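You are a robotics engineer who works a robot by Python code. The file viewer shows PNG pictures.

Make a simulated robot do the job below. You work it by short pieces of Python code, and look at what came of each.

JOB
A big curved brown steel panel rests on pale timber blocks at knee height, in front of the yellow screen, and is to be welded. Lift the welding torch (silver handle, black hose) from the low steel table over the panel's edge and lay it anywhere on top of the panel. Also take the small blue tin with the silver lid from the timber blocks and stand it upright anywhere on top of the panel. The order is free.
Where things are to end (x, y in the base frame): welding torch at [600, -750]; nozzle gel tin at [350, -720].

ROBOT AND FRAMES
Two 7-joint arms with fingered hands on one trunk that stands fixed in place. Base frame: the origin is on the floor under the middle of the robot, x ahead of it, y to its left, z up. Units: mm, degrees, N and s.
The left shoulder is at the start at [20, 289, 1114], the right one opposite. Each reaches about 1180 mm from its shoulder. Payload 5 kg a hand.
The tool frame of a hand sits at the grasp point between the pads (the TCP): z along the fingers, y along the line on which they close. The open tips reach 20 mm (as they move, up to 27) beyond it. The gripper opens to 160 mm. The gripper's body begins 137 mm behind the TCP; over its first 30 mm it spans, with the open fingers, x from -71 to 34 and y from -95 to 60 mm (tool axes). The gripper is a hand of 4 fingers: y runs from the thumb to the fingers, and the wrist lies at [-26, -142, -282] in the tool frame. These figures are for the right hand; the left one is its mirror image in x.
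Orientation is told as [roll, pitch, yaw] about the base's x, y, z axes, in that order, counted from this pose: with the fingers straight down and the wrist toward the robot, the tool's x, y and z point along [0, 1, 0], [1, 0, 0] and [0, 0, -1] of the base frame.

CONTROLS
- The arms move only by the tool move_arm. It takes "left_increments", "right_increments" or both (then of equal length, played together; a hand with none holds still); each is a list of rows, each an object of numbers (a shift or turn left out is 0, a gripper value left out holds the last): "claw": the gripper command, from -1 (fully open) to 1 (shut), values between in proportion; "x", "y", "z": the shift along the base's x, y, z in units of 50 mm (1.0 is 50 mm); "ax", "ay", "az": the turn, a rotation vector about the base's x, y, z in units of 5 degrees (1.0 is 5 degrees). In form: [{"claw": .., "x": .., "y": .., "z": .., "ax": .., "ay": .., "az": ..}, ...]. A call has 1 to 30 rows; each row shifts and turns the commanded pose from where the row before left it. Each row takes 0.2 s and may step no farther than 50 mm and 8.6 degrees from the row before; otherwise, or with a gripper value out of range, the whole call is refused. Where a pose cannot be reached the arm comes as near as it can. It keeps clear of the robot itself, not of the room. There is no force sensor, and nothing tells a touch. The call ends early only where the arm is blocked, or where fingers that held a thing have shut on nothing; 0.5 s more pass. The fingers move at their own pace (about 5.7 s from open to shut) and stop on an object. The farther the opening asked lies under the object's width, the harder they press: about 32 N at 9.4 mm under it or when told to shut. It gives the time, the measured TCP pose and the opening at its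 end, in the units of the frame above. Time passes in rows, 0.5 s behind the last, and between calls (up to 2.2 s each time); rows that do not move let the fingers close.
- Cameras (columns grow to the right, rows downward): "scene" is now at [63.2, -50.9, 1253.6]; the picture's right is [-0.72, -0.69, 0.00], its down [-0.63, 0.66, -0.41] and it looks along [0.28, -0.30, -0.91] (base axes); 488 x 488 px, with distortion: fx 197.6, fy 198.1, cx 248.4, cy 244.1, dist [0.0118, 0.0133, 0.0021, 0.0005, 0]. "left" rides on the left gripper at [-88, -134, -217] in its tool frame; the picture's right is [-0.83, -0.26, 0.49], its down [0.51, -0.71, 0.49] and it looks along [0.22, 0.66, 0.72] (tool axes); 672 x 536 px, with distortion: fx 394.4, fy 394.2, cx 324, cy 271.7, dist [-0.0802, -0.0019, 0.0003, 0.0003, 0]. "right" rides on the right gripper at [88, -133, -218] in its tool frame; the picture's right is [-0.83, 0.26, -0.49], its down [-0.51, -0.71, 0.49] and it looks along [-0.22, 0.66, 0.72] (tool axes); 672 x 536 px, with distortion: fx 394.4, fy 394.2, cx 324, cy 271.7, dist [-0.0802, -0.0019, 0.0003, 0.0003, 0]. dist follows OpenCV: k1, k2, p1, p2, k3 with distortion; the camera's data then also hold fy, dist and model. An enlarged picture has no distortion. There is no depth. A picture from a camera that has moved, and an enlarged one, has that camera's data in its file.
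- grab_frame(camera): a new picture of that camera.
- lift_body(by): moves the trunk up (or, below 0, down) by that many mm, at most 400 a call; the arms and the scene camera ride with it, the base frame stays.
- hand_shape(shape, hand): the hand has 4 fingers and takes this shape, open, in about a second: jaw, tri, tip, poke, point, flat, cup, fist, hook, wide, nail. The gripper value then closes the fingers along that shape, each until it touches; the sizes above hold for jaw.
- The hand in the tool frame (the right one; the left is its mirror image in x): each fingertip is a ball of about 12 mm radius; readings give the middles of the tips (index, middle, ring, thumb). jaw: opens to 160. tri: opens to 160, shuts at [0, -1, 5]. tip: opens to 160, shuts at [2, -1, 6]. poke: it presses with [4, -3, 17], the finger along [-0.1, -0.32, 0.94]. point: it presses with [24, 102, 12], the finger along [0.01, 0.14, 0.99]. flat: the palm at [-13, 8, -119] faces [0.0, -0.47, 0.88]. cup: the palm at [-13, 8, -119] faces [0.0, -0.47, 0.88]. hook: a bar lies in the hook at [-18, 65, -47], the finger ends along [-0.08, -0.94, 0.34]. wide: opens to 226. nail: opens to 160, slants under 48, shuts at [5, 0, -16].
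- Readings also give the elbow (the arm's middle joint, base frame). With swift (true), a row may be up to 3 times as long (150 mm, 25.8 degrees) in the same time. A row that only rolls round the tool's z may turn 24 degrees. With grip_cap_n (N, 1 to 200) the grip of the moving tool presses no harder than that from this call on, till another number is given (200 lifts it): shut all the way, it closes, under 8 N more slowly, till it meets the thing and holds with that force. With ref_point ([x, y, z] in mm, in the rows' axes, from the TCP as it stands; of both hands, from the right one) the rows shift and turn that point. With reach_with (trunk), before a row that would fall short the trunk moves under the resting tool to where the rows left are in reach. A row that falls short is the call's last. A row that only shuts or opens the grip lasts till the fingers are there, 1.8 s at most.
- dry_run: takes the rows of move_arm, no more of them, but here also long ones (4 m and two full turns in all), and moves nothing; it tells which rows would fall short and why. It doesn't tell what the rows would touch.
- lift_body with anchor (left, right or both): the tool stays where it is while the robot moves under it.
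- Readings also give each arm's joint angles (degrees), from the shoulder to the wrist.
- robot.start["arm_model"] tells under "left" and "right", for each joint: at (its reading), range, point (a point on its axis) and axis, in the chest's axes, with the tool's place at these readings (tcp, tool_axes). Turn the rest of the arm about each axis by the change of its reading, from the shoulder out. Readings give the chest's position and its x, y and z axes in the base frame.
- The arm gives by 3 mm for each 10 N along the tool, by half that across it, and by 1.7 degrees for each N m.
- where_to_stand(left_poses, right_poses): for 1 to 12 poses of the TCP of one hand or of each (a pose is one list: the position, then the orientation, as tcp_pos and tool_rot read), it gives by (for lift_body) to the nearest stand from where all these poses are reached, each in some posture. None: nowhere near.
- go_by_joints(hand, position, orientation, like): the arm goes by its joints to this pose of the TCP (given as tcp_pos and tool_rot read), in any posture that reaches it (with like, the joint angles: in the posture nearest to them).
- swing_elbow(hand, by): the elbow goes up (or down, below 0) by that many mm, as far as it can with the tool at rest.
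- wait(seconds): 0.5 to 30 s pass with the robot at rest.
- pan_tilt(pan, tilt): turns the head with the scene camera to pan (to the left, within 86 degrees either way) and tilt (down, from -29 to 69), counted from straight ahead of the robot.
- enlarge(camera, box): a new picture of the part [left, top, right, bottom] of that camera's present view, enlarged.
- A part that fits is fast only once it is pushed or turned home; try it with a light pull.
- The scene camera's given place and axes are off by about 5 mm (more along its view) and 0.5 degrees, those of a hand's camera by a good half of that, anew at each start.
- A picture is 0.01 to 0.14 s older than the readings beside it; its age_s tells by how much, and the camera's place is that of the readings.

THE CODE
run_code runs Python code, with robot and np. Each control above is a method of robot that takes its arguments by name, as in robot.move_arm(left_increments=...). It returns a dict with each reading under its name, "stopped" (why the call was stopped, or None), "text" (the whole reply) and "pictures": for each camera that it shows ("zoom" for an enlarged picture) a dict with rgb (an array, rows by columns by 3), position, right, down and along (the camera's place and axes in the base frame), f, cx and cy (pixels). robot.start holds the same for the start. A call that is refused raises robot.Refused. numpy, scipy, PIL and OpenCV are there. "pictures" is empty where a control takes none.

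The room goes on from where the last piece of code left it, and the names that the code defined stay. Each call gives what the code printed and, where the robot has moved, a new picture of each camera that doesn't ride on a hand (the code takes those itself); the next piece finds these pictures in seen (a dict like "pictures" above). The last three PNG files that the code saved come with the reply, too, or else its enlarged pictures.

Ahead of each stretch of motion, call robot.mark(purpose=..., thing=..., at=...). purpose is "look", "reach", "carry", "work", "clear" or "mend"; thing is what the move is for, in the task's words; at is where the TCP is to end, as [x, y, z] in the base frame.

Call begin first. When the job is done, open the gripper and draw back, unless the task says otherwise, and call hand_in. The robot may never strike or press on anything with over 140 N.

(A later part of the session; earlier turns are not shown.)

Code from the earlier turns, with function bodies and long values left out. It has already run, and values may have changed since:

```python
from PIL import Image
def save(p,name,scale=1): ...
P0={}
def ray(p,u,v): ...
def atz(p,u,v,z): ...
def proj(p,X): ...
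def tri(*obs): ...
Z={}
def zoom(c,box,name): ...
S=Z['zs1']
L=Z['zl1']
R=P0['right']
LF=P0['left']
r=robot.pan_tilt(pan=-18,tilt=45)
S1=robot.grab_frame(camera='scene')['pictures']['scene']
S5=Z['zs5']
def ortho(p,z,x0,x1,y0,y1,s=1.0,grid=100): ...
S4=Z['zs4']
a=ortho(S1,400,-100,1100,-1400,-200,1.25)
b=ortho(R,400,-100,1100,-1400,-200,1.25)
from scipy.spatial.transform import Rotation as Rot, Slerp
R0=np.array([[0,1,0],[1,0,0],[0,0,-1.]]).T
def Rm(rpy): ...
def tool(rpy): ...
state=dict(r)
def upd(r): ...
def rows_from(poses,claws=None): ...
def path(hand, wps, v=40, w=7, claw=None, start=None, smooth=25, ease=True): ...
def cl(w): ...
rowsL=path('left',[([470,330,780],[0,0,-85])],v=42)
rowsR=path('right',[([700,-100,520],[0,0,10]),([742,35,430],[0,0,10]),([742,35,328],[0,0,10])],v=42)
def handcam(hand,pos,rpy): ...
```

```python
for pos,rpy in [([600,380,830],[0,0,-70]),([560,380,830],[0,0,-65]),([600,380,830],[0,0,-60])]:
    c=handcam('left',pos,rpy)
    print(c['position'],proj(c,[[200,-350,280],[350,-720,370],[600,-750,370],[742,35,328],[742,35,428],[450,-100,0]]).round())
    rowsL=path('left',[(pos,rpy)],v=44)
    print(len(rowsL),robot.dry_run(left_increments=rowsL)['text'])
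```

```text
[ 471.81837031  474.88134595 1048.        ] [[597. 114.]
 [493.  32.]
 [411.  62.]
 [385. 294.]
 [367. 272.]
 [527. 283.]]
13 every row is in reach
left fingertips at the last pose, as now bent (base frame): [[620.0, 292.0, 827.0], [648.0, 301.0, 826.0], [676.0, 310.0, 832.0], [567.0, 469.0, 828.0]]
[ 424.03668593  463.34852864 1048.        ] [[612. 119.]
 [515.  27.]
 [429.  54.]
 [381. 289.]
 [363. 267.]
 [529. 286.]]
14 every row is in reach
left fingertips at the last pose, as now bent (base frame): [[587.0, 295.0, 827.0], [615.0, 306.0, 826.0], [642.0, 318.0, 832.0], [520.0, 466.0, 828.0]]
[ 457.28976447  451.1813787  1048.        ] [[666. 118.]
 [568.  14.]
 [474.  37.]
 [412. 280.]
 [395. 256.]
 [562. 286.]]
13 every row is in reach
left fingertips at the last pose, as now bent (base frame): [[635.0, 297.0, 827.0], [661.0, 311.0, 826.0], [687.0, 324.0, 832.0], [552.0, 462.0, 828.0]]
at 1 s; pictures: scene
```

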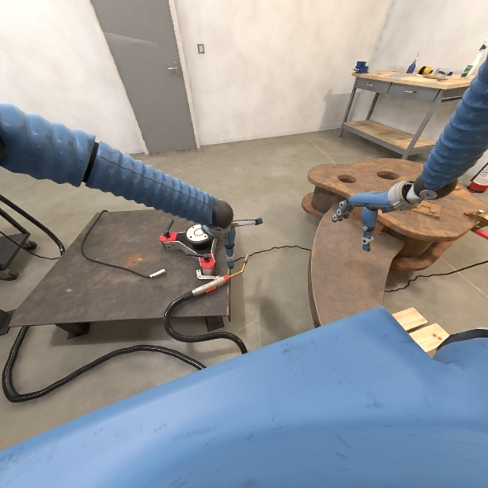

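```python
robot.mark(purpose="clear",thing="welding torch",at=[590,370,820])
r=upd(robot.move_arm(left_increments=path('left',[([590,370,820],[0,0,-73])],v=44)))
print(r['pictures'].keys())
L2=robot.grab_frame(camera='left')['pictures']['left']; save(L2,'l2.png',1.5)
print(robot.where_to_stand(right_poses=[[742,35,328,0,0,10]])['text'])
```

```text
stopped None | R [545.8, -625.7, 738.0] [0.1, 0.1, 0.0] 159.5 | L [588.7, 370.6, 822.2] [-0.4, -0.2, -73.1] | chest [6.1, -1.0, 1112.8] t 5.2
  Rj [137.3, 22.9, -37.7, 113.4, -72.0, 35.2, 39.0] elb [318.0, -482.5, 1392.8] tips [[10.8, 90.7, 5.2], [-18.1, 91.2, 6.0], [-47.9, 92.8, 0.6], [0.0, -93.8, 2.4]]
dict_keys([])
by: -100.0
at 5 s; pictures: scene, l2.png
```

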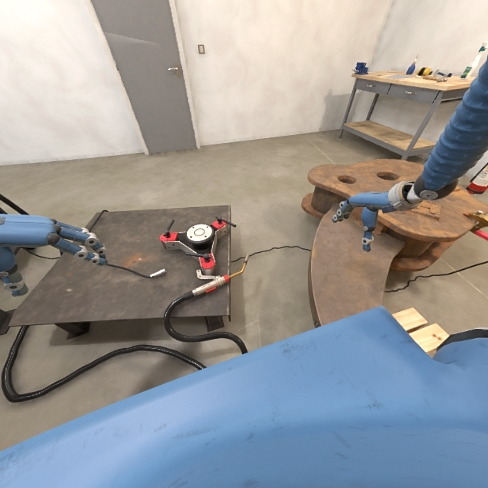

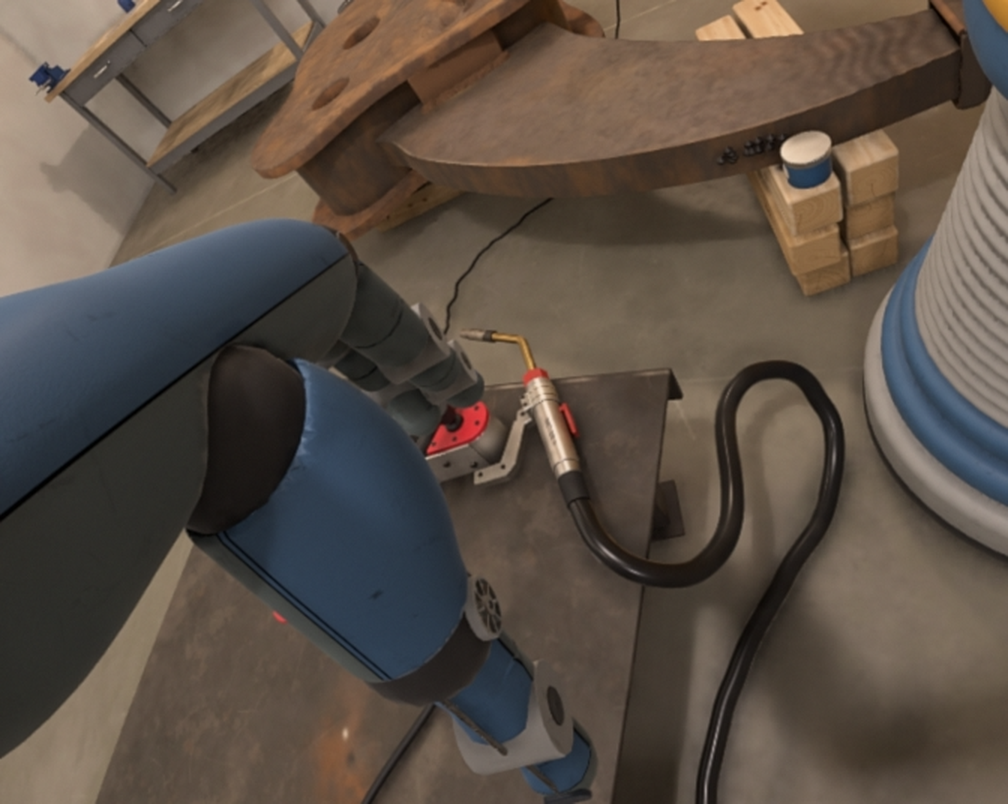

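```python
zoom('left',[460,60,630,205],'zl2')
zoom('left',[290,205,450,345],'zl3')
zoom('left',[230,0,672,200],'zl4')
for n in ['zl2','zl3','zl4']: save(Z[n],n+'.png',1.5)
```

```text
zl2 (538, 672, 3) {'f': 1287.0, 'cx': -435.9, 'cy': 758.0}
zl3 (538, 672, 3) {'f': 1497.7, 'cx': 158.8, 'cy': 256.1}
zl4 (538, 672, 3) {'f': 525.7, 'cx': 131.7, 'cy': 437.7}
at 5 s; pictures: zl2.png, zl3.png, zl4.png
```

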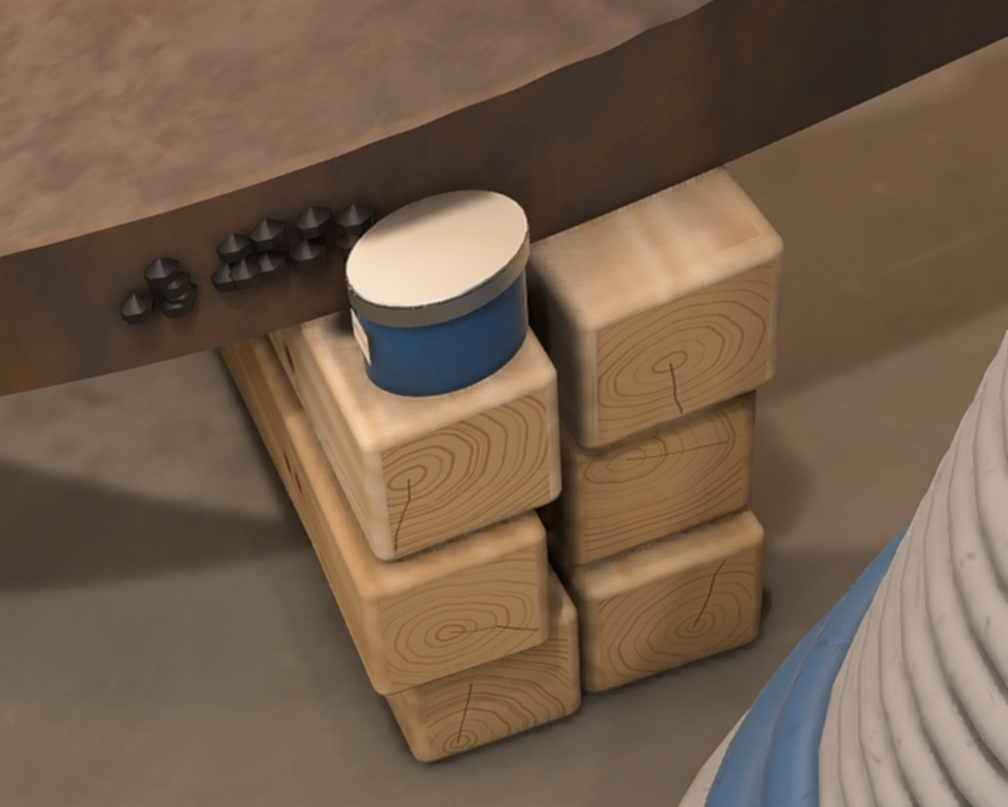

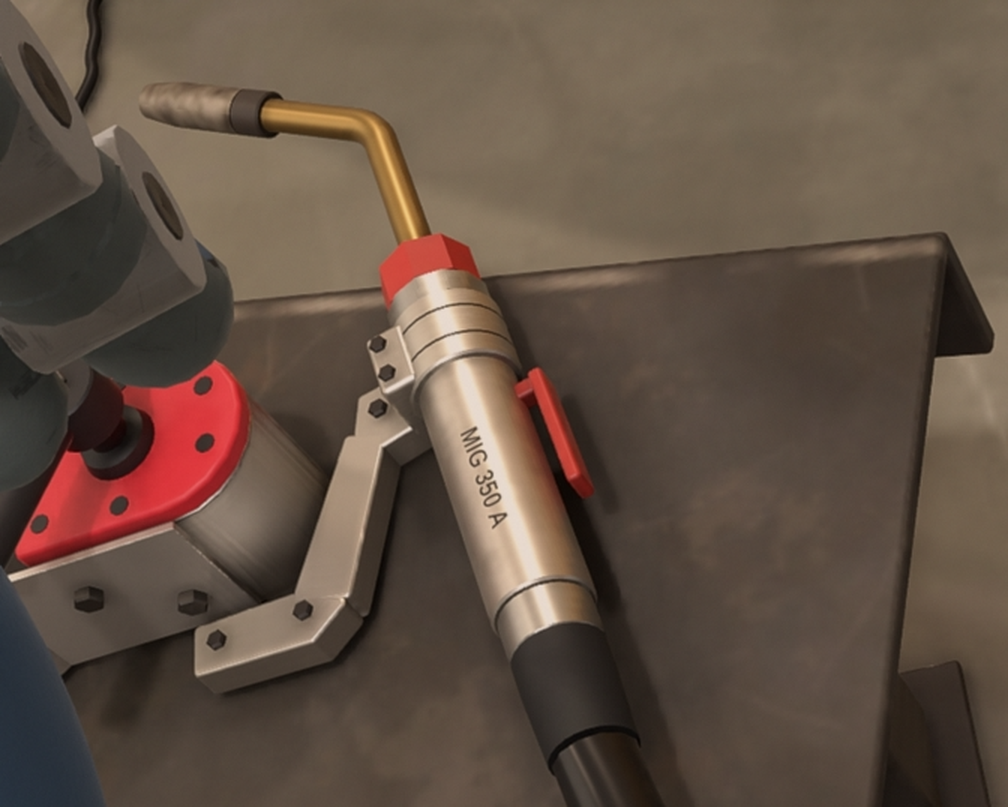

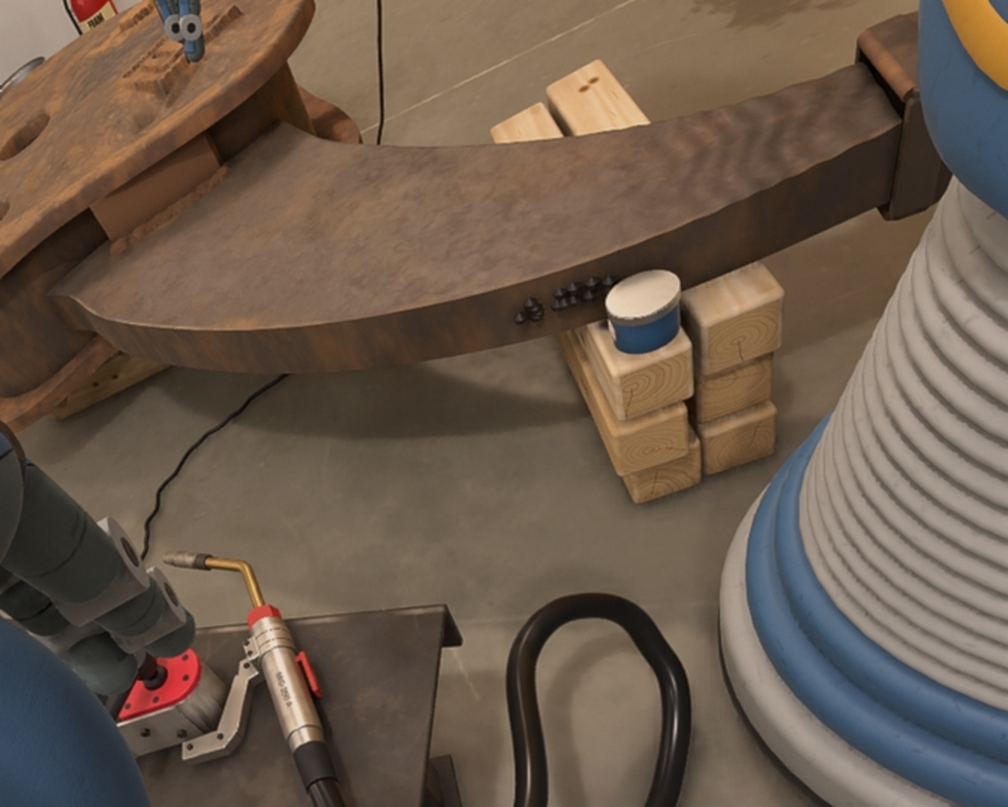

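```python
A2,A3,A4=Z['zl2'],Z['zl3'],Z['zl4']; S6=Z['zs6']
k=1/1.5
print('knot1',tri((A4,594*k,78*k),(S6,631/2,488/2)))
print('knot2',tri((A4,584*k,88*k),(S6,677/2,515/2)))
print('knot swap',tri((A4,584*k,88*k),(S6,631/2,488/2)),tri((A4,594*k,78*k),(S6,677/2,515/2)))
print('timber corner',tri((A4,491*k,130*k),(S6,437/2,223/2)),tri((A4,541*k,103*k),(S6,574/2,363/2)))
print('panel corner',tri((S5,762/2,342/2),(Z['zr2'],291,467),(A4,281*k,122*k)))
print('spatter',tri((S5,171/2,858/2),(Z['zr1'],35,448),(A2,163*k,272*k)))
print('nozzle tip',tri((S4,795/2,158/2),(L,520,23),(R,186/1.5,278/1.5),(A3,141*k,101*k)))
print('bend',tri((S4,748/2,299/2),(L,511,172),(R,58/1.5,298/1.5),(A3,372*k,128*k)))
print('bolt1',tri((S4,393/2,297/2),(L,235,223),(A3,216*k,638*k)))
print('bolt2',tri((S4,404/2,339/2),(L,248,258),(A3,303*k,608*k)))
print('bolt3',tri((S4,530/2,348/2),(L,334,262),(A3,387*k,372*k)))
print('bolt4',tri((S4,551/2,339/2),(L,350,250),(A3,377*k,343*k)))
print('trigger rear',tri((S4,455/2,462/2),(A3,585*k,487*k)))
print('trigger front',tri((S4,531/2,424/2),(A3,536*k,369*k),(L,353,331)))
print('table corner',tri((S4,645/2,656/2),(A3,945*k,234*k)))
print('ring top',tri((S4,372/2,458/2),(A3,540*k,579*k)))
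print('red dots',tri((S4,454/2,258/2),(L,256,204),(A3,205*k,442*k)),tri((S4,493/2,247/2),(L,283,188),(A3,203*k,385*k)))
print('timber floor',atz(A2,425*k,763*k,0),atz(A2,580*k,710*k,0),atz(A2,592*k,692*k,0),atz(A2,760*k,638*k,0))
for z in [250,270,290]:
    print(z,'timber top',atz(A2,372*k,445*k,z).round(),atz(A2,555*k,370*k,z).round(),'lid',atz(A2,438*k,250*k,z+60).round(),'bottom front',atz(A2,455*k,392*k,z).round())
```

```text
knot1 (array([ 172.3, -961.9,  304.8]), [10.3, 10.3])
knot2 (array([  166.8, -1023.2,   259.7]), [0.7, 0.7])
knot swap (array([ 178.1, -989.2,  280.6]), [5.7, 5.7]) (array([ 161.2, -994.9,  284.5]), [5.6, 5.6])
timber corner (array([  317.9, -1024.9,   273.4]), [6.1, 6.1]) (array([  235.8, -1027.1,   272.6]), [5.6, 5.6])
panel corner (array([  653.5, -1299. ,   353.6]), [9.8, 5.9, 7.7])
spatter (array([ 381.2, -465.2,  331.5]), [10.9, 5.7, 12.2])
nozzle tip (array([ 923.9, -294.6,  309.6]), [2.9, 4.8, 5.0, 2.6])
bend (array([ 793.2, -214.2,  320.5]), [3.7, 4.4, 4.2, 4.1])
bolt1 (array([875.1,  33.6, 322.9]), [3.2, 1.0, 2.4])
bolt2 (array([834.5,  30.9, 323.4]), [3.0, 0.6, 2.5])
bolt3 (array([781.7, -53.6, 346.6]), [2.7, 0.3, 2.7])
bolt4 (array([785.5, -69.8, 345.7]), [2.4, 0.3, 2.2])
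trigger rear (array([712.2,  13.5, 331.8]), [7.4, 7.4])
trigger front (array([725.7, -43.1, 334.8]), [4.9, 6.5, 1.9])
table corner (array([562.7, -76.8, 295.4]), [4.3, 4.3])
ring top (array([723.1,  62.5, 351.8]), [3.7, 3.7])
red dots (array([844.6, -16.8, 386.4]), [2.6, 0.5, 2.3]) (array([845.9, -45. , 386.1]), [2.5, 0.2, 2.4])
timber floor [ 297.86100948 -363.54012493    0.        ] [ 214.67680925 -365.61121827    0.        ] [ 205.1553082  -375.70910758    0.        ] [ 120.97565643 -375.14015857    0.        ]
250 timber top [ 302. -371.  250.] [ 218. -374.  250.] lid [ 253. -419.  310.] bottom front [ 260. -385.  250.]
270 timber top [ 307. -350.  270.] [ 225. -352.  270.] lid [ 259. -395.  330.] bottom front [ 265. -363.  270.]
290 timber top [ 311. -328.  290.] [ 231. -331.  290.] lid [ 265. -370.  350.] bottom front [ 270. -342.  290.]
at 5 s; pictures: none, as the robot has not moved
```

```python
from scipy.optimize import least_squares
PAR={}
def reg(p,parent,cam): PAR[id(p)]=(parent,cam)
for n in['zs1','zs2','zs3']: reg(Z[n],P0['scene'],'scene')
for n in['zs4','zs5','zs6']: reg(Z[n],S1,'scene')
reg(S1,S1,'scene'); reg(LF,LF,'left'); reg(L,LF,'left'); reg(R,R,'right'); reg(Z['zr1'],R,'right'); reg(Z['zr2'],R,'right')
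for p in(L2,A2,A3,A4): reg(p,L2,'left')
OBS={
'knot1':[(A4,584*k,88*k),(S6,631/2,488/2)],
'knot2':[(A4,594*k,78*k),(S6,677/2,515/2)],
'tc1':[(A4,491*k,130*k),(S6,437/2,223/2)],
'tc2':[(A4,541*k,103*k),(S6,574/2,363/2)],
'pc':[(S5,762/2,342/2),(Z['zr2'],291,467),(A4,281*k,122*k),(Z['zs3'],386,46)],
'sp':[(S5,171/2,858/2),(Z['zr1'],35,448),(A2,137*k,307*k)],
'tip':[(S4,795/2,158/2),(L,520,23),(R,186/1.5,278/1.5),(A3,141*k,101*k),(S,320,110)],
'bend':[(S4,748/2,299/2),(L,511,172),(R,58/1.5,298/1.5),(A3,372*k,128*k),(S,327,179)],
'b1':[(S4,393/2,297/2),(L,235,223),(A3,216*k,638*k),(S,164,248)],
'b2':[(S4,404/2,339/2),(L,248,258),(A3,303*k,608*k),(S,179,262)],
'b3':[(S4,530/2,348/2),(L,334,262),(A3,387*k,372*k)],
'b4':[(S4,551/2,339/2),(L,350,250),(A3,377*k,343*k)],
'tabc':[(S4,645/2,656/2),(A3,945*k,234*k)],
'tabc2':[(LF,565/1.5,152/1.5),(R,379/1.5,119/1.5)],
'rd1':[(S4,454/2,258/2),(L,256,204),(A3,205*k,442*k)],
'rd2':[(S4,493/2,247/2),(L,283,188),(A3,203*k,385*k)],
'weld':[(S5,603/2,287/2),(Z['zr2'],219,311),(Z['zs3'],311,43),(A4,229*k,171*k)],
}
CAL={c:np.zeros(6) for c in('scene','left','right')}
def fix(p,cal=None):
    par,c=PAR[id(p)]; e=(cal or CAL)[c]
    B=np.array([par['right'],par['down'],par['along']]).T
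    dR=Rot.from_rotvec(B@e[3:],degrees=True).as_matrix()
    q=dict(p); q['position']=p['position']+B@e[:3]
    for kk in('right','down','along'): q[kk]=dR@p[kk]
    return q
def BA(verbose=True):
    names=list(OBS); X0=np.array([tri(*OBS[n])[0] for n in names])
    pre=[]
    for i,n in enumerate(names):
        for p,u,v in OBS[n]:
            par,c=PAR[id(p)];o,r_=ray(p,u,v)
            pre.append((i,['scene','left','right'].index(c),np.array([par['right'],par['down'],par['along']]).T,o,r_))
    sg=np.array([5,5,8,.5,.5,.5]+[3,3,4,.3,.3,.3]*2)
    def res(x):
        e=x[:18].reshape(3,6);X=x[18:].reshape(-1,3);out=[x[:18]/sg]
        for i,c,B,o,r_ in pre:
            rr=Rot.from_rotvec(B@e[c,3:],degrees=True).apply(r_);d=X[i]-o-B@e[c,:3]
            out.append((d/np.linalg.norm(d)-rr)/0.002)
        return np.concatenate(out)
    s=least_squares(res,np.concatenate([np.zeros(18),X0.ravel()]),loss='soft_l1',f_scale=1.5)
    for j,c in enumerate(['scene','left','right']): CAL[c]=s.x[6*j:6*j+6]
    X=s.x[18:].reshape(-1,3); rr=np.linalg.norm(s.fun[18:].reshape(-1,3),axis=1)
    print({c:v.round(2) for c,v in CAL.items()})
    if verbose:
        for i,n in enumerate(names): print(n,X[i].round(1),[round(rr[j],1) for j,q in enumerate(pre) if q[0]==i])
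    return dict(zip(names,X))
PT=BA()
ims=[ortho(fix(p),355,100,1000,-1100,-300,1.6) for p in (S5,A4,R)]
Image.fromarray(np.hstack(ims)).save('o1.png')
```

```text
{'scene': array([  2.86,  -2.02, -16.12,  -0.15,  -0.07,   0.28]), 'left': array([-0.58,  2.04,  0.66,  0.14, -0.13,  0.01]), 'right': array([ 1.27, -0.2 ,  6.63,  0.02,  0.21, -0.07])}
knot1 [  171.1 -1008.1   269. ] [np.float64(0.3), np.float64(0.3)]
knot2 [  153.8 -1014.1   272.9] [np.float64(0.3), np.float64(0.3)]
tc1 [  313.5 -1044.    262.3] [np.float64(0.0), np.float64(0.0)]
tc2 [  229.8 -1046.5   261.1] [np.float64(0.3), np.float64(0.2)]
pc [  656.3 -1313.2   349.5] [np.float64(0.0), np.float64(0.1), np.float64(1.3), np.float64(1.0)]
sp [ 388.1 -473.1  310.5] [np.float64(0.5), np.float64(0.2), np.float64(0.7)]
tip [ 927.8 -297.2  305.6] [np.float64(0.3), np.float64(0.6), np.float64(1.2), np.float64(0.8), np.float64(0.6)]
bend [ 796.5 -216.   316.2] [np.float64(0.2), np.float64(0.5), np.float64(0.8), np.float64(0.6), np.float64(0.4)]
b1 [874.5  35.8 324.8] [np.float64(0.3), np.float64(0.2), np.float64(0.2), np.float64(0.7)]
b2 [834.2  33.  325.3] [np.float64(0.1), np.float64(0.1), np.float64(0.1), np.float64(0.1)]
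b3 [781.6 -51.6 348.2] [np.float64(0.2), np.float64(0.2), np.float64(0.2)]
b4 [785.4 -68.2 347. ] [np.float64(0.4), np.float64(0.1), np.float64(0.2)]
tabc [561.8 -75.3 294.6] [np.float64(0.1), np.float64(0.1)]
tabc2 [1527.3 -324.2  296.4] [np.float64(0.3), np.float64(0.3)]
rd1 [844.2 -14.8 388.3] [np.float64(0.2), np.float64(0.0), np.float64(0.1)]
rd2 [845.6 -43.2 387.8] [np.float64(0.2), np.float64(0.0), np.float64(0.1)]
weld [  769.1 -1214.8   355.2] [np.float64(0.3), np.float64(0.5), np.float64(0.6), np.float64(0.2)]
at 5 s; pictures: o1.png
```

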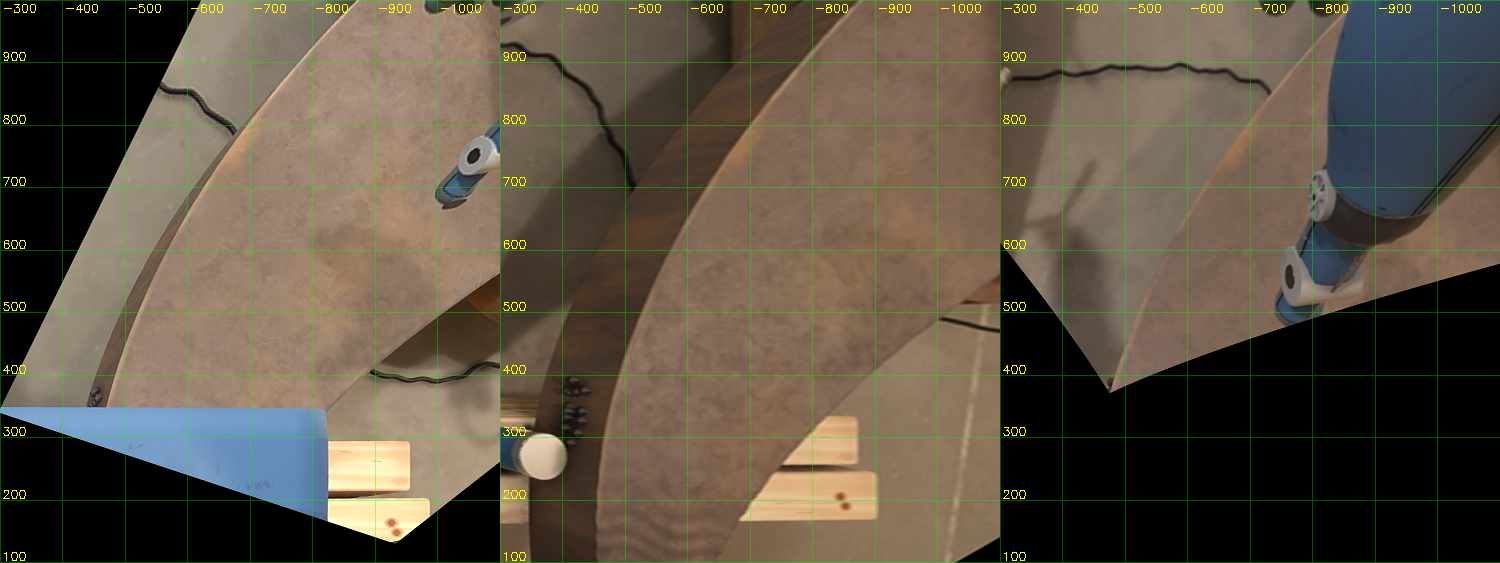

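```python
def circ(p,pts,z):
    X=np.array([atz(p,u,v,z)[:2] for u,v in pts])
    s=least_squares(lambda c:np.linalg.norm(X-c[:2],axis=1)-c[2],[*X.mean(0),38]); return s.x.round(1),np.abs(s.fun).max().round(1)
F2=fix(A2)
lid=np.array([(346,272),(470,190),(528,232),(400,307),(440,303),(490,279),(380,223),(420,200),(510,199),(360,298),(515,258)])*k
base=np.array([(415,396),(470,386),(510,361),(380,388),(368,375),(527,335)])*k
for z in(315,320,325,330): print('lid',z,circ(F2,lid,z))
for z in(260,265,270): print('base',z,circ(F2,base,z))
for z in (350,355): print('edge',z,[atz(F2,u*k,v*k,z)[:2].round().tolist() for u,v in[(0,256),(200,201),(400,137),(550,73),(700,5)]])
for z in (260,265,270): print('lower edge',z,[atz(F2,u*k,v*k,z)[:2].round().tolist() for u,v in[(0,395),(220,347),(345,312),(535,243),(720,168)]])
for z in (260,265,270): print('timber',z,[atz(F2,u*k,v*k,z)[:2].round().tolist() for u,v in[(372,445),(555,370),(585,328),(782,238)]])
```

```text
lid 315 (array([ 258. , -416.6,   39.2]), np.float64(1.0))
lid 320 (array([ 259.5, -410.5,   38.9]), np.float64(1.0))
lid 325 (array([ 260.9, -404.3,   38.6]), np.float64(1.0))
lid 330 (array([ 262.4, -398.2,   38.4]), np.float64(1.0))
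base 260 (array([ 258.7, -412.3,   36.3]), np.float64(0.3))
base 265 (array([ 260. , -406.6,   36.1]), np.float64(0.2))
base 270 (array([ 261.4, -400.9,   35.8]), np.float64(0.2))
edge 350 [[443.0, -510.0], [346.0, -481.0], [258.0, -462.0], [193.0, -460.0], [130.0, -461.0]]
edge 355 [[443.0, -503.0], [347.0, -474.0], [259.0, -455.0], [195.0, -454.0], [133.0, -455.0]]
lower edge 260 [[463.0, -515.0], [351.0, -478.0], [291.0, -465.0], [203.0, -458.0], [122.0, -457.0]]
lower edge 265 [[463.0, -508.0], [352.0, -472.0], [292.0, -459.0], [205.0, -452.0], [124.0, -451.0]]
lower edge 270 [[463.0, -502.0], [352.0, -466.0], [293.0, -453.0], [207.0, -446.0], [126.0, -445.0]]
timber 260 [[307.0, -362.0], [224.0, -364.0], [205.0, -385.0], [119.0, -393.0]]
timber 265 [[308.0, -356.0], [226.0, -359.0], [206.0, -379.0], [121.0, -387.0]]
timber 270 [[309.0, -351.0], [227.0, -354.0], [208.0, -374.0], [124.0, -381.0]]
at 5 s; pictures: none, as the robot has not moved
```

```python
print(robot.where_to_stand(right_poses=[[742,35,322,0,0,10],[600,-750,380,0,0,0],[260,-409,295,0,0,0],[350,-720,385,0,0,0]])['text'])
robot.mark(purpose="reach",thing="nozzle gel tin",at=[260,-406,298])
r=upd(robot.hand_shape(shape='tri',hand='right'))
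rows=path('right',[([260,-406,440],[0,0,0]),([260,-406,298],[0,0,0])],v=42)
print(len(rows),robot.dry_run(right_increments=rows)['text'])
zoom('scene',[320,170,420,270],'zs7'); save(Z['zs7'],'zs7.png',2)
R1=robot.grab_frame(camera='right')['pictures']['right'];save(R1,'r1.png',1.5)
for z in (440,400,370,340,300):
    c=handcam('right',[260,-406,z],[0,0,0]); print(z,proj(c,[[259,-409,321],[259,-370,321],[259,-373,263]]).round().tolist())
```

```text
by: -100.0
stopped None | R [545.8, -625.9, 738.2] [0.0, 0.1, 0.0] 157.7 | L [591.6, 371.5, 821.0] [-0.4, -0.1, -73.1] | chest [6.1, -1.0, 1112.8] t 6.1
  Rj [137.4, 22.9, -37.7, 113.4, -71.9, 35.2, 39.0] elb [311.6, -480.9, 1393.9] tips [[15.0, 91.3, 5.9], [-16.8, 92.1, 5.8], [-45.5, -11.2, -79.8], [0.0, -93.8, 2.4]]
16 every row is in reach
right fingertips at the last pose, as now bent (base frame): [[350.0, -391.0, 293.0], [351.0, -422.0, 292.0], [248.0, -451.0, 379.0], [166.0, -406.0, 295.0]]
zs7 (488, 488, 3) {'f': 969.3, 'cx': -345.0, 'cy': 361.8}
440 [[264.0, 404.0], [225.0, 384.0], [211.0, 402.0]]
400 [[282.0, 392.0], [240.0, 370.0], [222.0, 391.0]]
370 [[298.0, 382.0], [253.0, 358.0], [233.0, 382.0]]
340 [[317.0, 369.0], [269.0, 344.0], [244.0, 371.0]]
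300 [[346.0, 350.0], [294.0, 320.0], [263.0, 355.0]]
at 6 s; pictures: scene, zs7.png, r1.png
```

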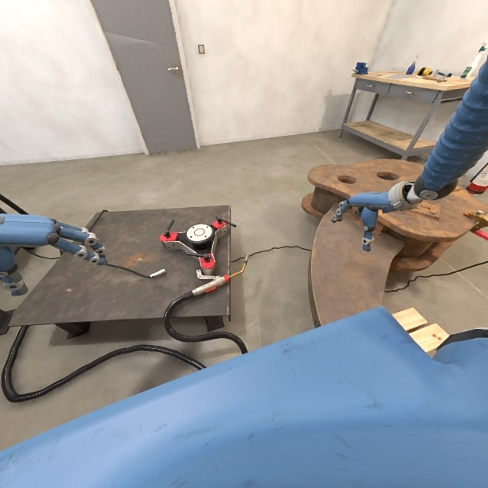

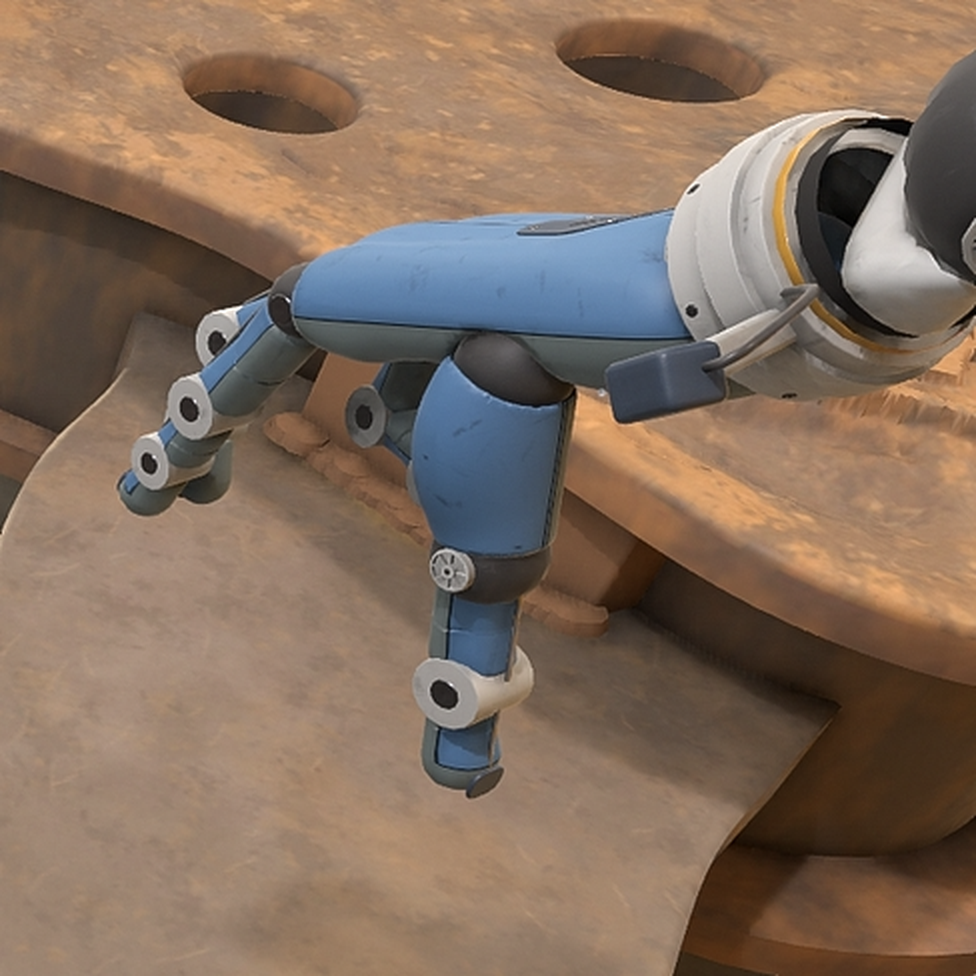

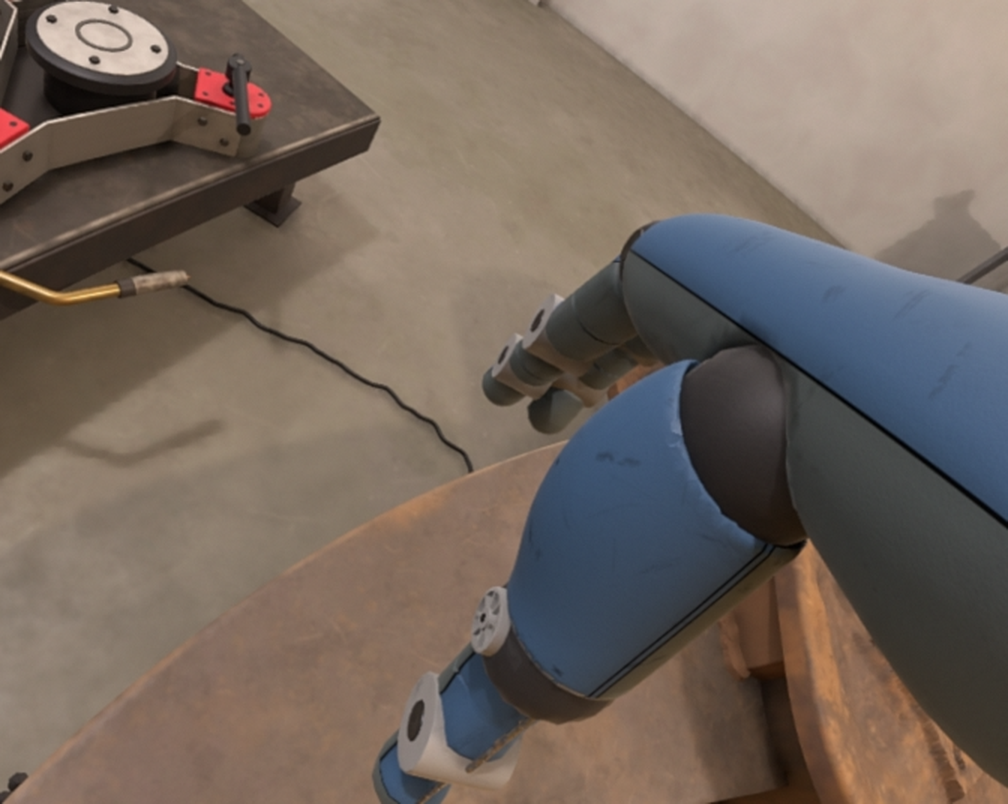

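```python
robot.mark(purpose="reach",thing="nozzle gel tin",at=[260,-407,298])
r=upd(robot.move_arm(right_increments=path('right',[([275,-415,470],[0,0,0]),([260,-407,405],[0,0,0])],v=44,claw=cl(112))))
def grab(c,name=None,scale=1.5):
    p=robot.grab_frame(camera=c)['pictures'][c]; reg(p,p,c); KEEP.append(p)
    if name: save(p,name+'.png',scale)
    return p
KEEP=[]
def zm(c,box,name,par,scale=1.5):
    p=robot.enlarge(camera=c,box=box)['pictures']['zoom']; reg(p,par,c); KEEP.append(p); Z[name]=p; save(p,name+'.png',scale); return p
R2=grab('right','r2'); L3=grab('left','l3'); A5=zm('left',[460,40,630,185],'zl5',L3)
```

```text
stopped None | R [260.1, -407.0, 403.9] [0.0, 0.1, 0.0] 112.2 | L [589.8, 372.8, 821.8] [-0.4, -0.2, -73.1] | chest [6.5, -0.3, 1113.8] t 10.0
  Rj [76.2, 28.5, -5.1, 125.1, -25.3, 84.7, -12.2] elb [394.8, -503.8, 985.2] tips [[15.0, 67.6, 6.3], [-16.0, 68.6, 6.3], [-45.3, -11.6, -86.3], [0.1, -70.1, 5.5]]
at 10 s; pictures: scene, r2.png, l3.png, zl5.png
```

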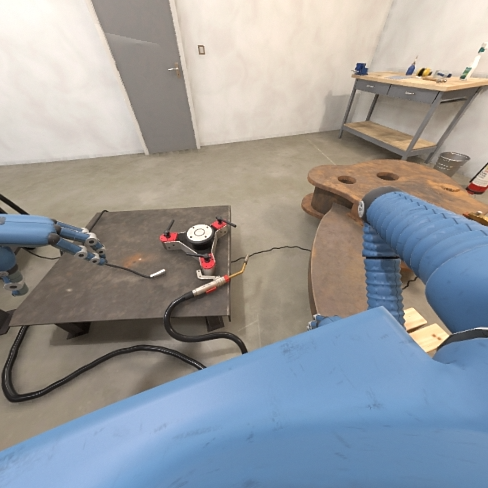

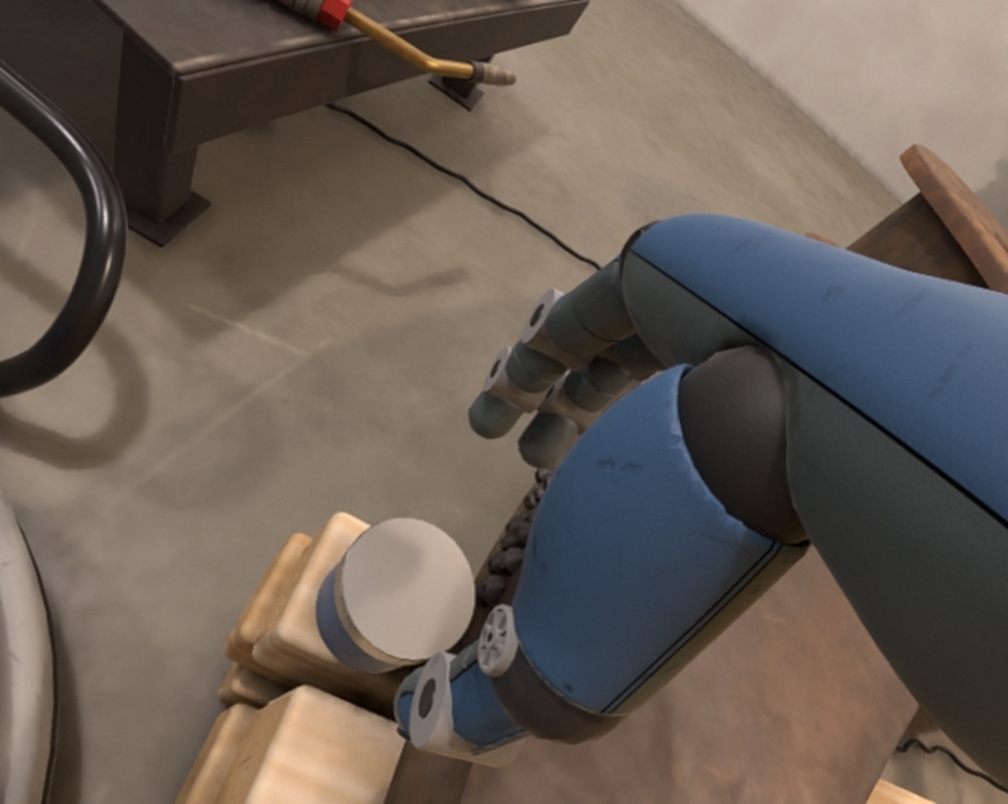

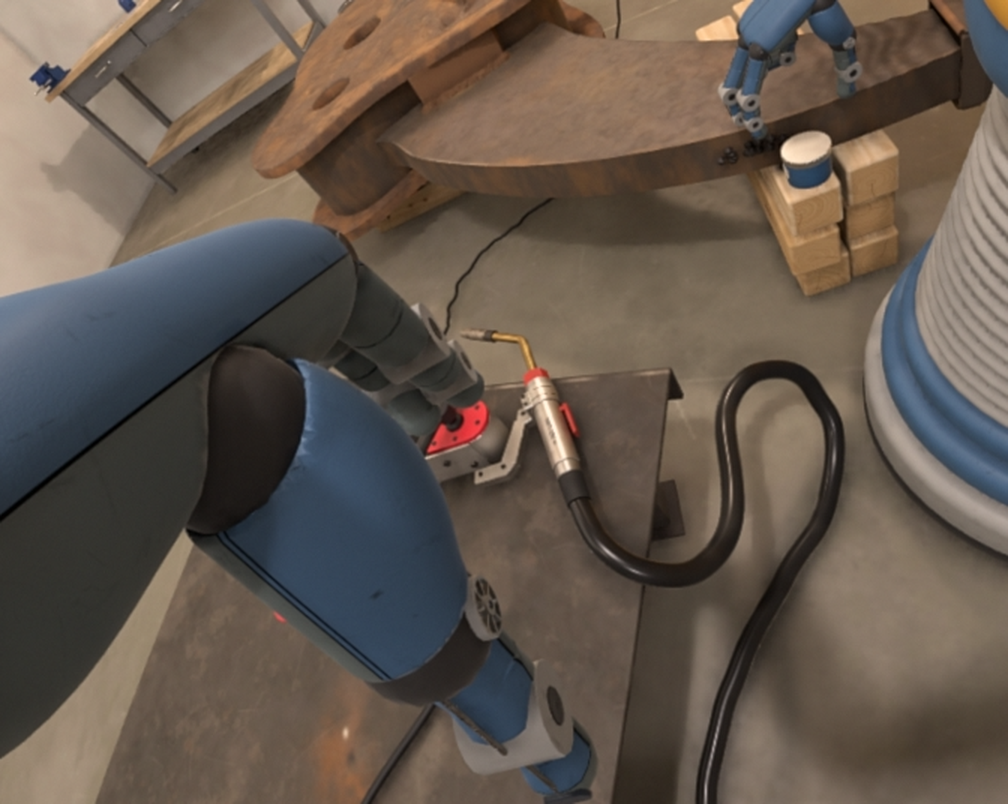

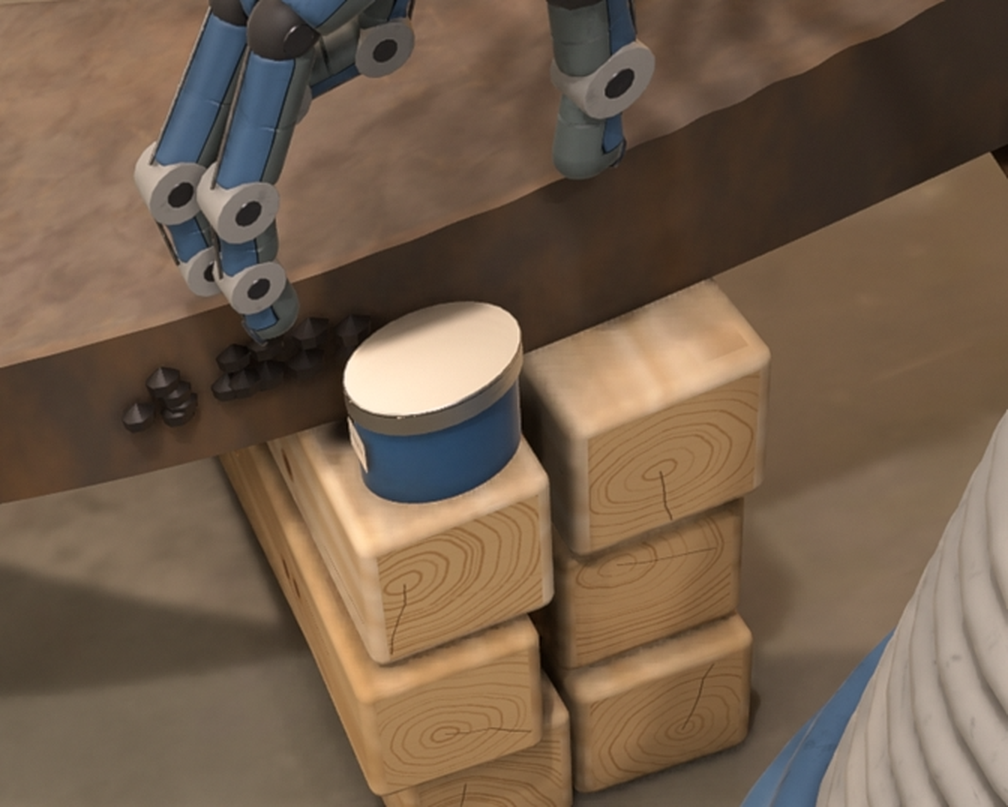

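```python
lidR=np.array([(404,518),(440,529),(466,559),(475,597),(463,634),(430,657),(400,659),(365,641),(345,607),(342,575),(353,543),(376,524)])*k
c1=circ(R2,lidR,321)[0]; c2=circ(A2,lid,321)[0]
OBS['lid']=[(R2,*proj(R2,[c1[0],c1[1],321])[0]),(A2,*proj(A2,[c2[0],c2[1],321])[0])]
OBS['tip'].append((R2,515*k,78*k)); OBS['bend'].append((R2,428*k,65*k)); OBS['tabc'].append((R2,177*k,72*k))
PT=BA()
for z in(315,320,325): print(z,circ(fix(R2),lidR,z),circ(R2,lidR,z),circ(fix(A2),lid,z))
for z in(260,265): print('base',z,circ(fix(A2),base,z))
def tips(hand='right'): return np.array(state[hand+'_tcp_pos'])+np.array(state[hand+'_fingertips'])@tool(state[hand+'_tool_rot']).T
print((proj(fix(A5),tips())*1.5).round(),(proj(fix(R2),tips())*1.5).round(),(proj(R2,tips())*1.5).round())
ims=[ortho(fix(p),353,100,500,-900,-350,1.1,50) for p in (A4,R2)]
Image.fromarray(np.hstack(ims)).save('o1.png')
```

```text
{'scene': array([  2.19,  -1.91, -15.36,  -0.2 ,  -0.05,   0.32]), 'left': array([-0.48,  1.71,  0.58,  0.08, -0.1 ,  0.04]), 'right': array([ 1.8 ,  0.02,  8.64, -0.06,  0.14, -0.04])}
knot1 [  170.3 -1008.4   266.6] [np.float64(0.3), np.float64(0.3)]
knot2 [  153.  -1014.4   270.5] [np.float64(0.4), np.float64(0.3)]
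tc1 [  312.9 -1044.4   259.8] [np.float64(0.0), np.float64(0.0)]
tc2 [  229.1 -1046.8   258.6] [np.float64(0.3), np.float64(0.3)]
pc [  656.3 -1314.8   346.3] [np.float64(0.1), np.float64(0.1), np.float64(1.3), np.float64(1.0)]
sp [ 388.1 -473.3  308.3] [np.float64(0.6), np.float64(0.3), np.float64(0.9)]
tip [ 927.8 -297.9  304.6] [np.float64(0.7), np.float64(0.4), np.float64(1.4), np.float64(0.8), np.float64(0.6), np.float64(1.2)]
bend [ 797.1 -216.   313.3] [np.float64(0.1), np.float64(0.6), np.float64(1.0), np.float64(0.1), np.float64(0.4), np.float64(0.7)]
b1 [874.5  36.  323.6] [np.float64(0.3), np.float64(0.2), np.float64(0.2), np.float64(0.7)]
b2 [834.2  33.3 324.2] [np.float64(0.2), np.float64(0.0), np.float64(0.1), np.float64(0.0)]
b3 [781.6 -51.4 347. ] [np.float64(0.2), np.float64(0.2), np.float64(0.2)]
b4 [785.4 -68.  345.8] [np.float64(0.4), np.float64(0.1), np.float64(0.2)]
tabc [560.3 -72.4 297.4] [np.float64(1.0), np.float64(0.5), np.float64(0.4)]
tabc2 [1529.6 -324.8  292.9] [np.float64(0.1), np.float64(0.1)]
rd1 [844.2 -14.7 387.2] [np.float64(0.2), np.float64(0.0), np.float64(0.1)]
rd2 [845.6 -43.  386.7] [np.float64(0.2), np.float64(0.0), np.float64(0.1)]
weld [  769.  -1215.6   352.6] [np.float64(0.2), np.float64(0.4), np.float64(0.6), np.float64(0.2)]
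lid [ 260.1 -405.6  322.4] [np.float64(0.0), np.float64(0.0)]
315 (array([ 263.3, -407.7,   39.5]), np.float64(0.6)) (array([ 259.5, -404.9,   40.2]), np.float64(0.6)) (array([ 257.9, -414.7,   39.1]), np.float64(1.0))
320 (array([ 261.1, -406.3,   38.9]), np.float64(0.6)) (array([ 257.3, -403.5,   39.5]), np.float64(0.6)) (array([ 259.3, -408.5,   38.8]), np.float64(1.0))
325 (array([ 258.9, -404.9,   38.2]), np.float64(0.6)) (array([ 255.1, -402.1,   38.9]), np.float64(0.6)) (array([ 260.8, -402.4,   38.5]), np.float64(1.0))
base 260 (array([ 258.5, -410.4,   36.3]), np.float64(0.3))
base 265 (array([ 259.9, -404.8,   36. ]), np.float64(0.3))
[[275. 315.]
 [255. 282.]
 [399. -19.]
 [590. 153.]] [[491. 415.]
 [541. 444.]
 [715. 542.]
 [431. 701.]] [[496. 416.]
 [544. 444.]
 [713. 537.]
 [439. 691.]]
at 10 s; pictures: o1.png
```

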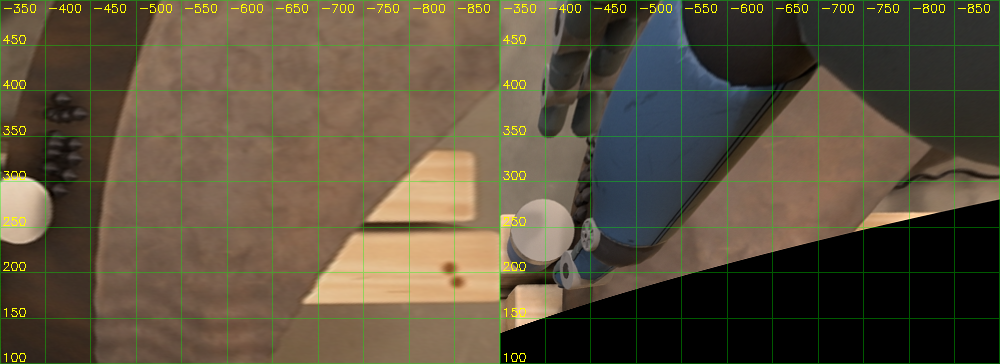

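```python
rows=path('right',[([260.5,-405,298],[0,0,0])],v=25)
r=upd(robot.move_arm(right_increments=rows+[dict(claw=1.0)],grip_cap_n=20))
R3=grab('right','r3'); L4=grab('left'); A6=zm('left',[460,40,630,185],'zl6',L4)
```

```text
stopped None | R [263.6, -398.5, 301.4] [-1.5, 0.3, 1.4] 59.9 | L [590.7, 373.2, 820.5] [-0.4, -0.2, -73.1] | chest [6.5, 0.7, 1114.1] t 14.0
  Rj [64.6, 24.7, 1.5, 109.5, -21.0, 80.0, -11.5] elb [374.6, -478.0, 907.4] tips [[15.9, 37.0, 5.2], [-15.7, 41.7, 6.8], [-45.9, -7.6, -95.9], [0.0, -48.6, 5.0]]
at 14 s; pictures: scene, r3.png, zl6.png
```

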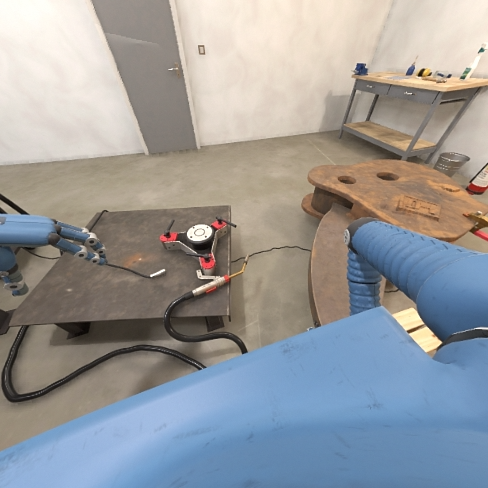

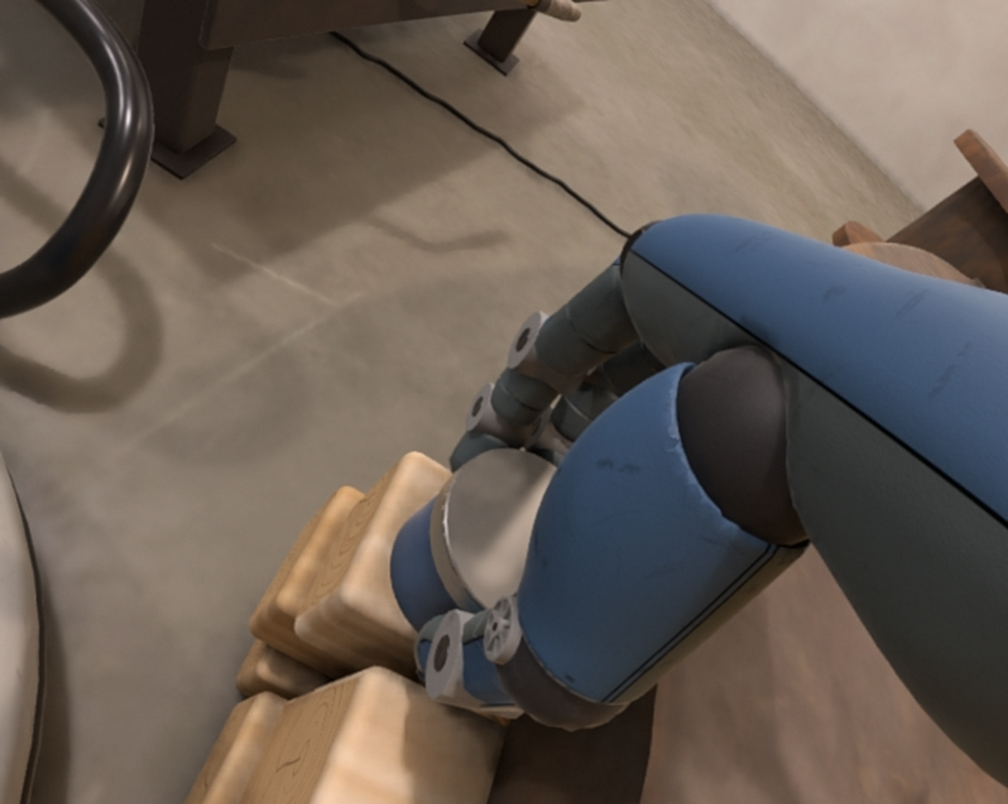

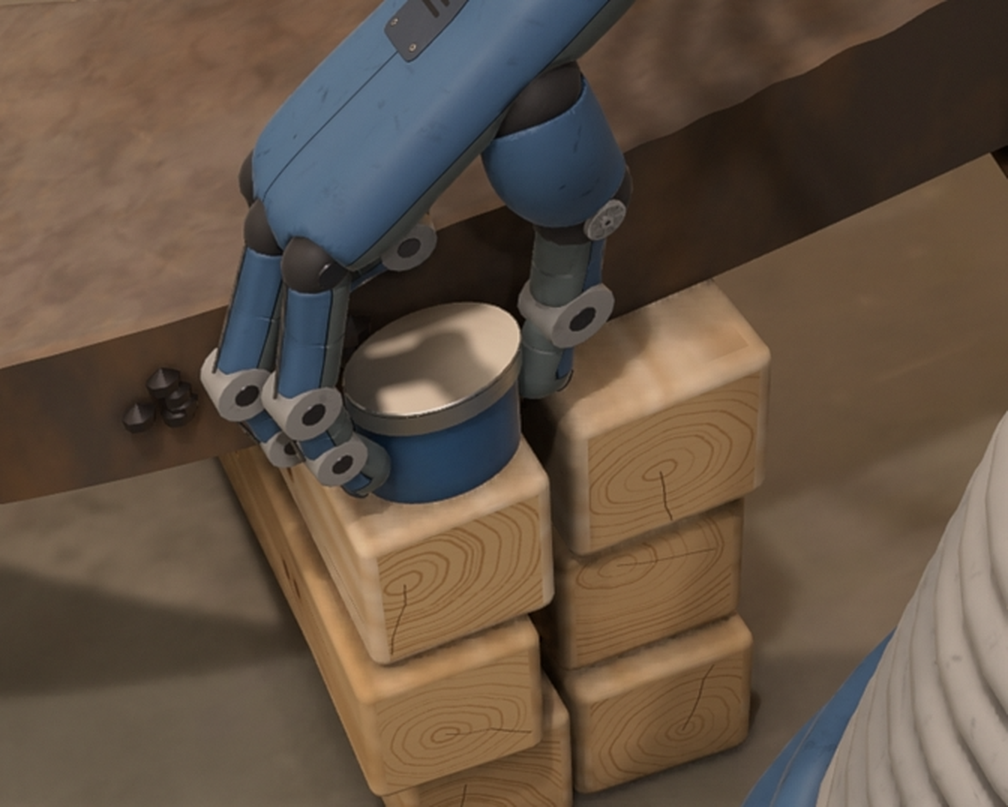

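```python
rows=path('right',[([264,-393,345],[-1.5,0.3,1.4]),([266,-396,440],[-1.5,0.3,1.4]),([335,-655,445],[-1.5,0.3,-8]),([354,-713,418],[-1.5,0.3,-10])],v=30,smooth=30)
d=robot.dry_run(right_increments=rows)['text'];print(len(rows),d)
if d.startswith('every row'):
    robot.mark(purpose="carry",thing="nozzle gel tin",at=[354,-713,391])
    r=upd(robot.move_arm(right_increments=rows))
    R4=grab('right','r4'); L5=grab('left'); A7=zm('left',[400,0,540,115],'zl7',L5)
```

```text
17 every row is in reach
right fingertips at the last pose, as now bent (base frame): [[389.0, -711.0, 410.0], [387.0, -743.0, 410.0], [333.0, -763.0, 512.0], [302.0, -710.0, 411.0]]
stopped None | R [349.3, -718.8, 416.3] [0.1, -0.2, -11.5] 59.0 | L [589.6, 370.8, 822.4] [-0.4, -0.1, -73.1] | chest [6.8, -1.6, 1113.6] t 18.9
  Rj [88.5, 42.7, -24.3, 97.3, -45.8, 60.1, 19.4] elb [337.4, -599.6, 1073.1] tips [[15.9, 37.0, 5.2], [-16.5, 41.7, 5.6], [-45.4, -5.5, -101.7], [0.1, -47.8, 4.5]]
at 19 s; pictures: scene, r4.png, zl7.png
```

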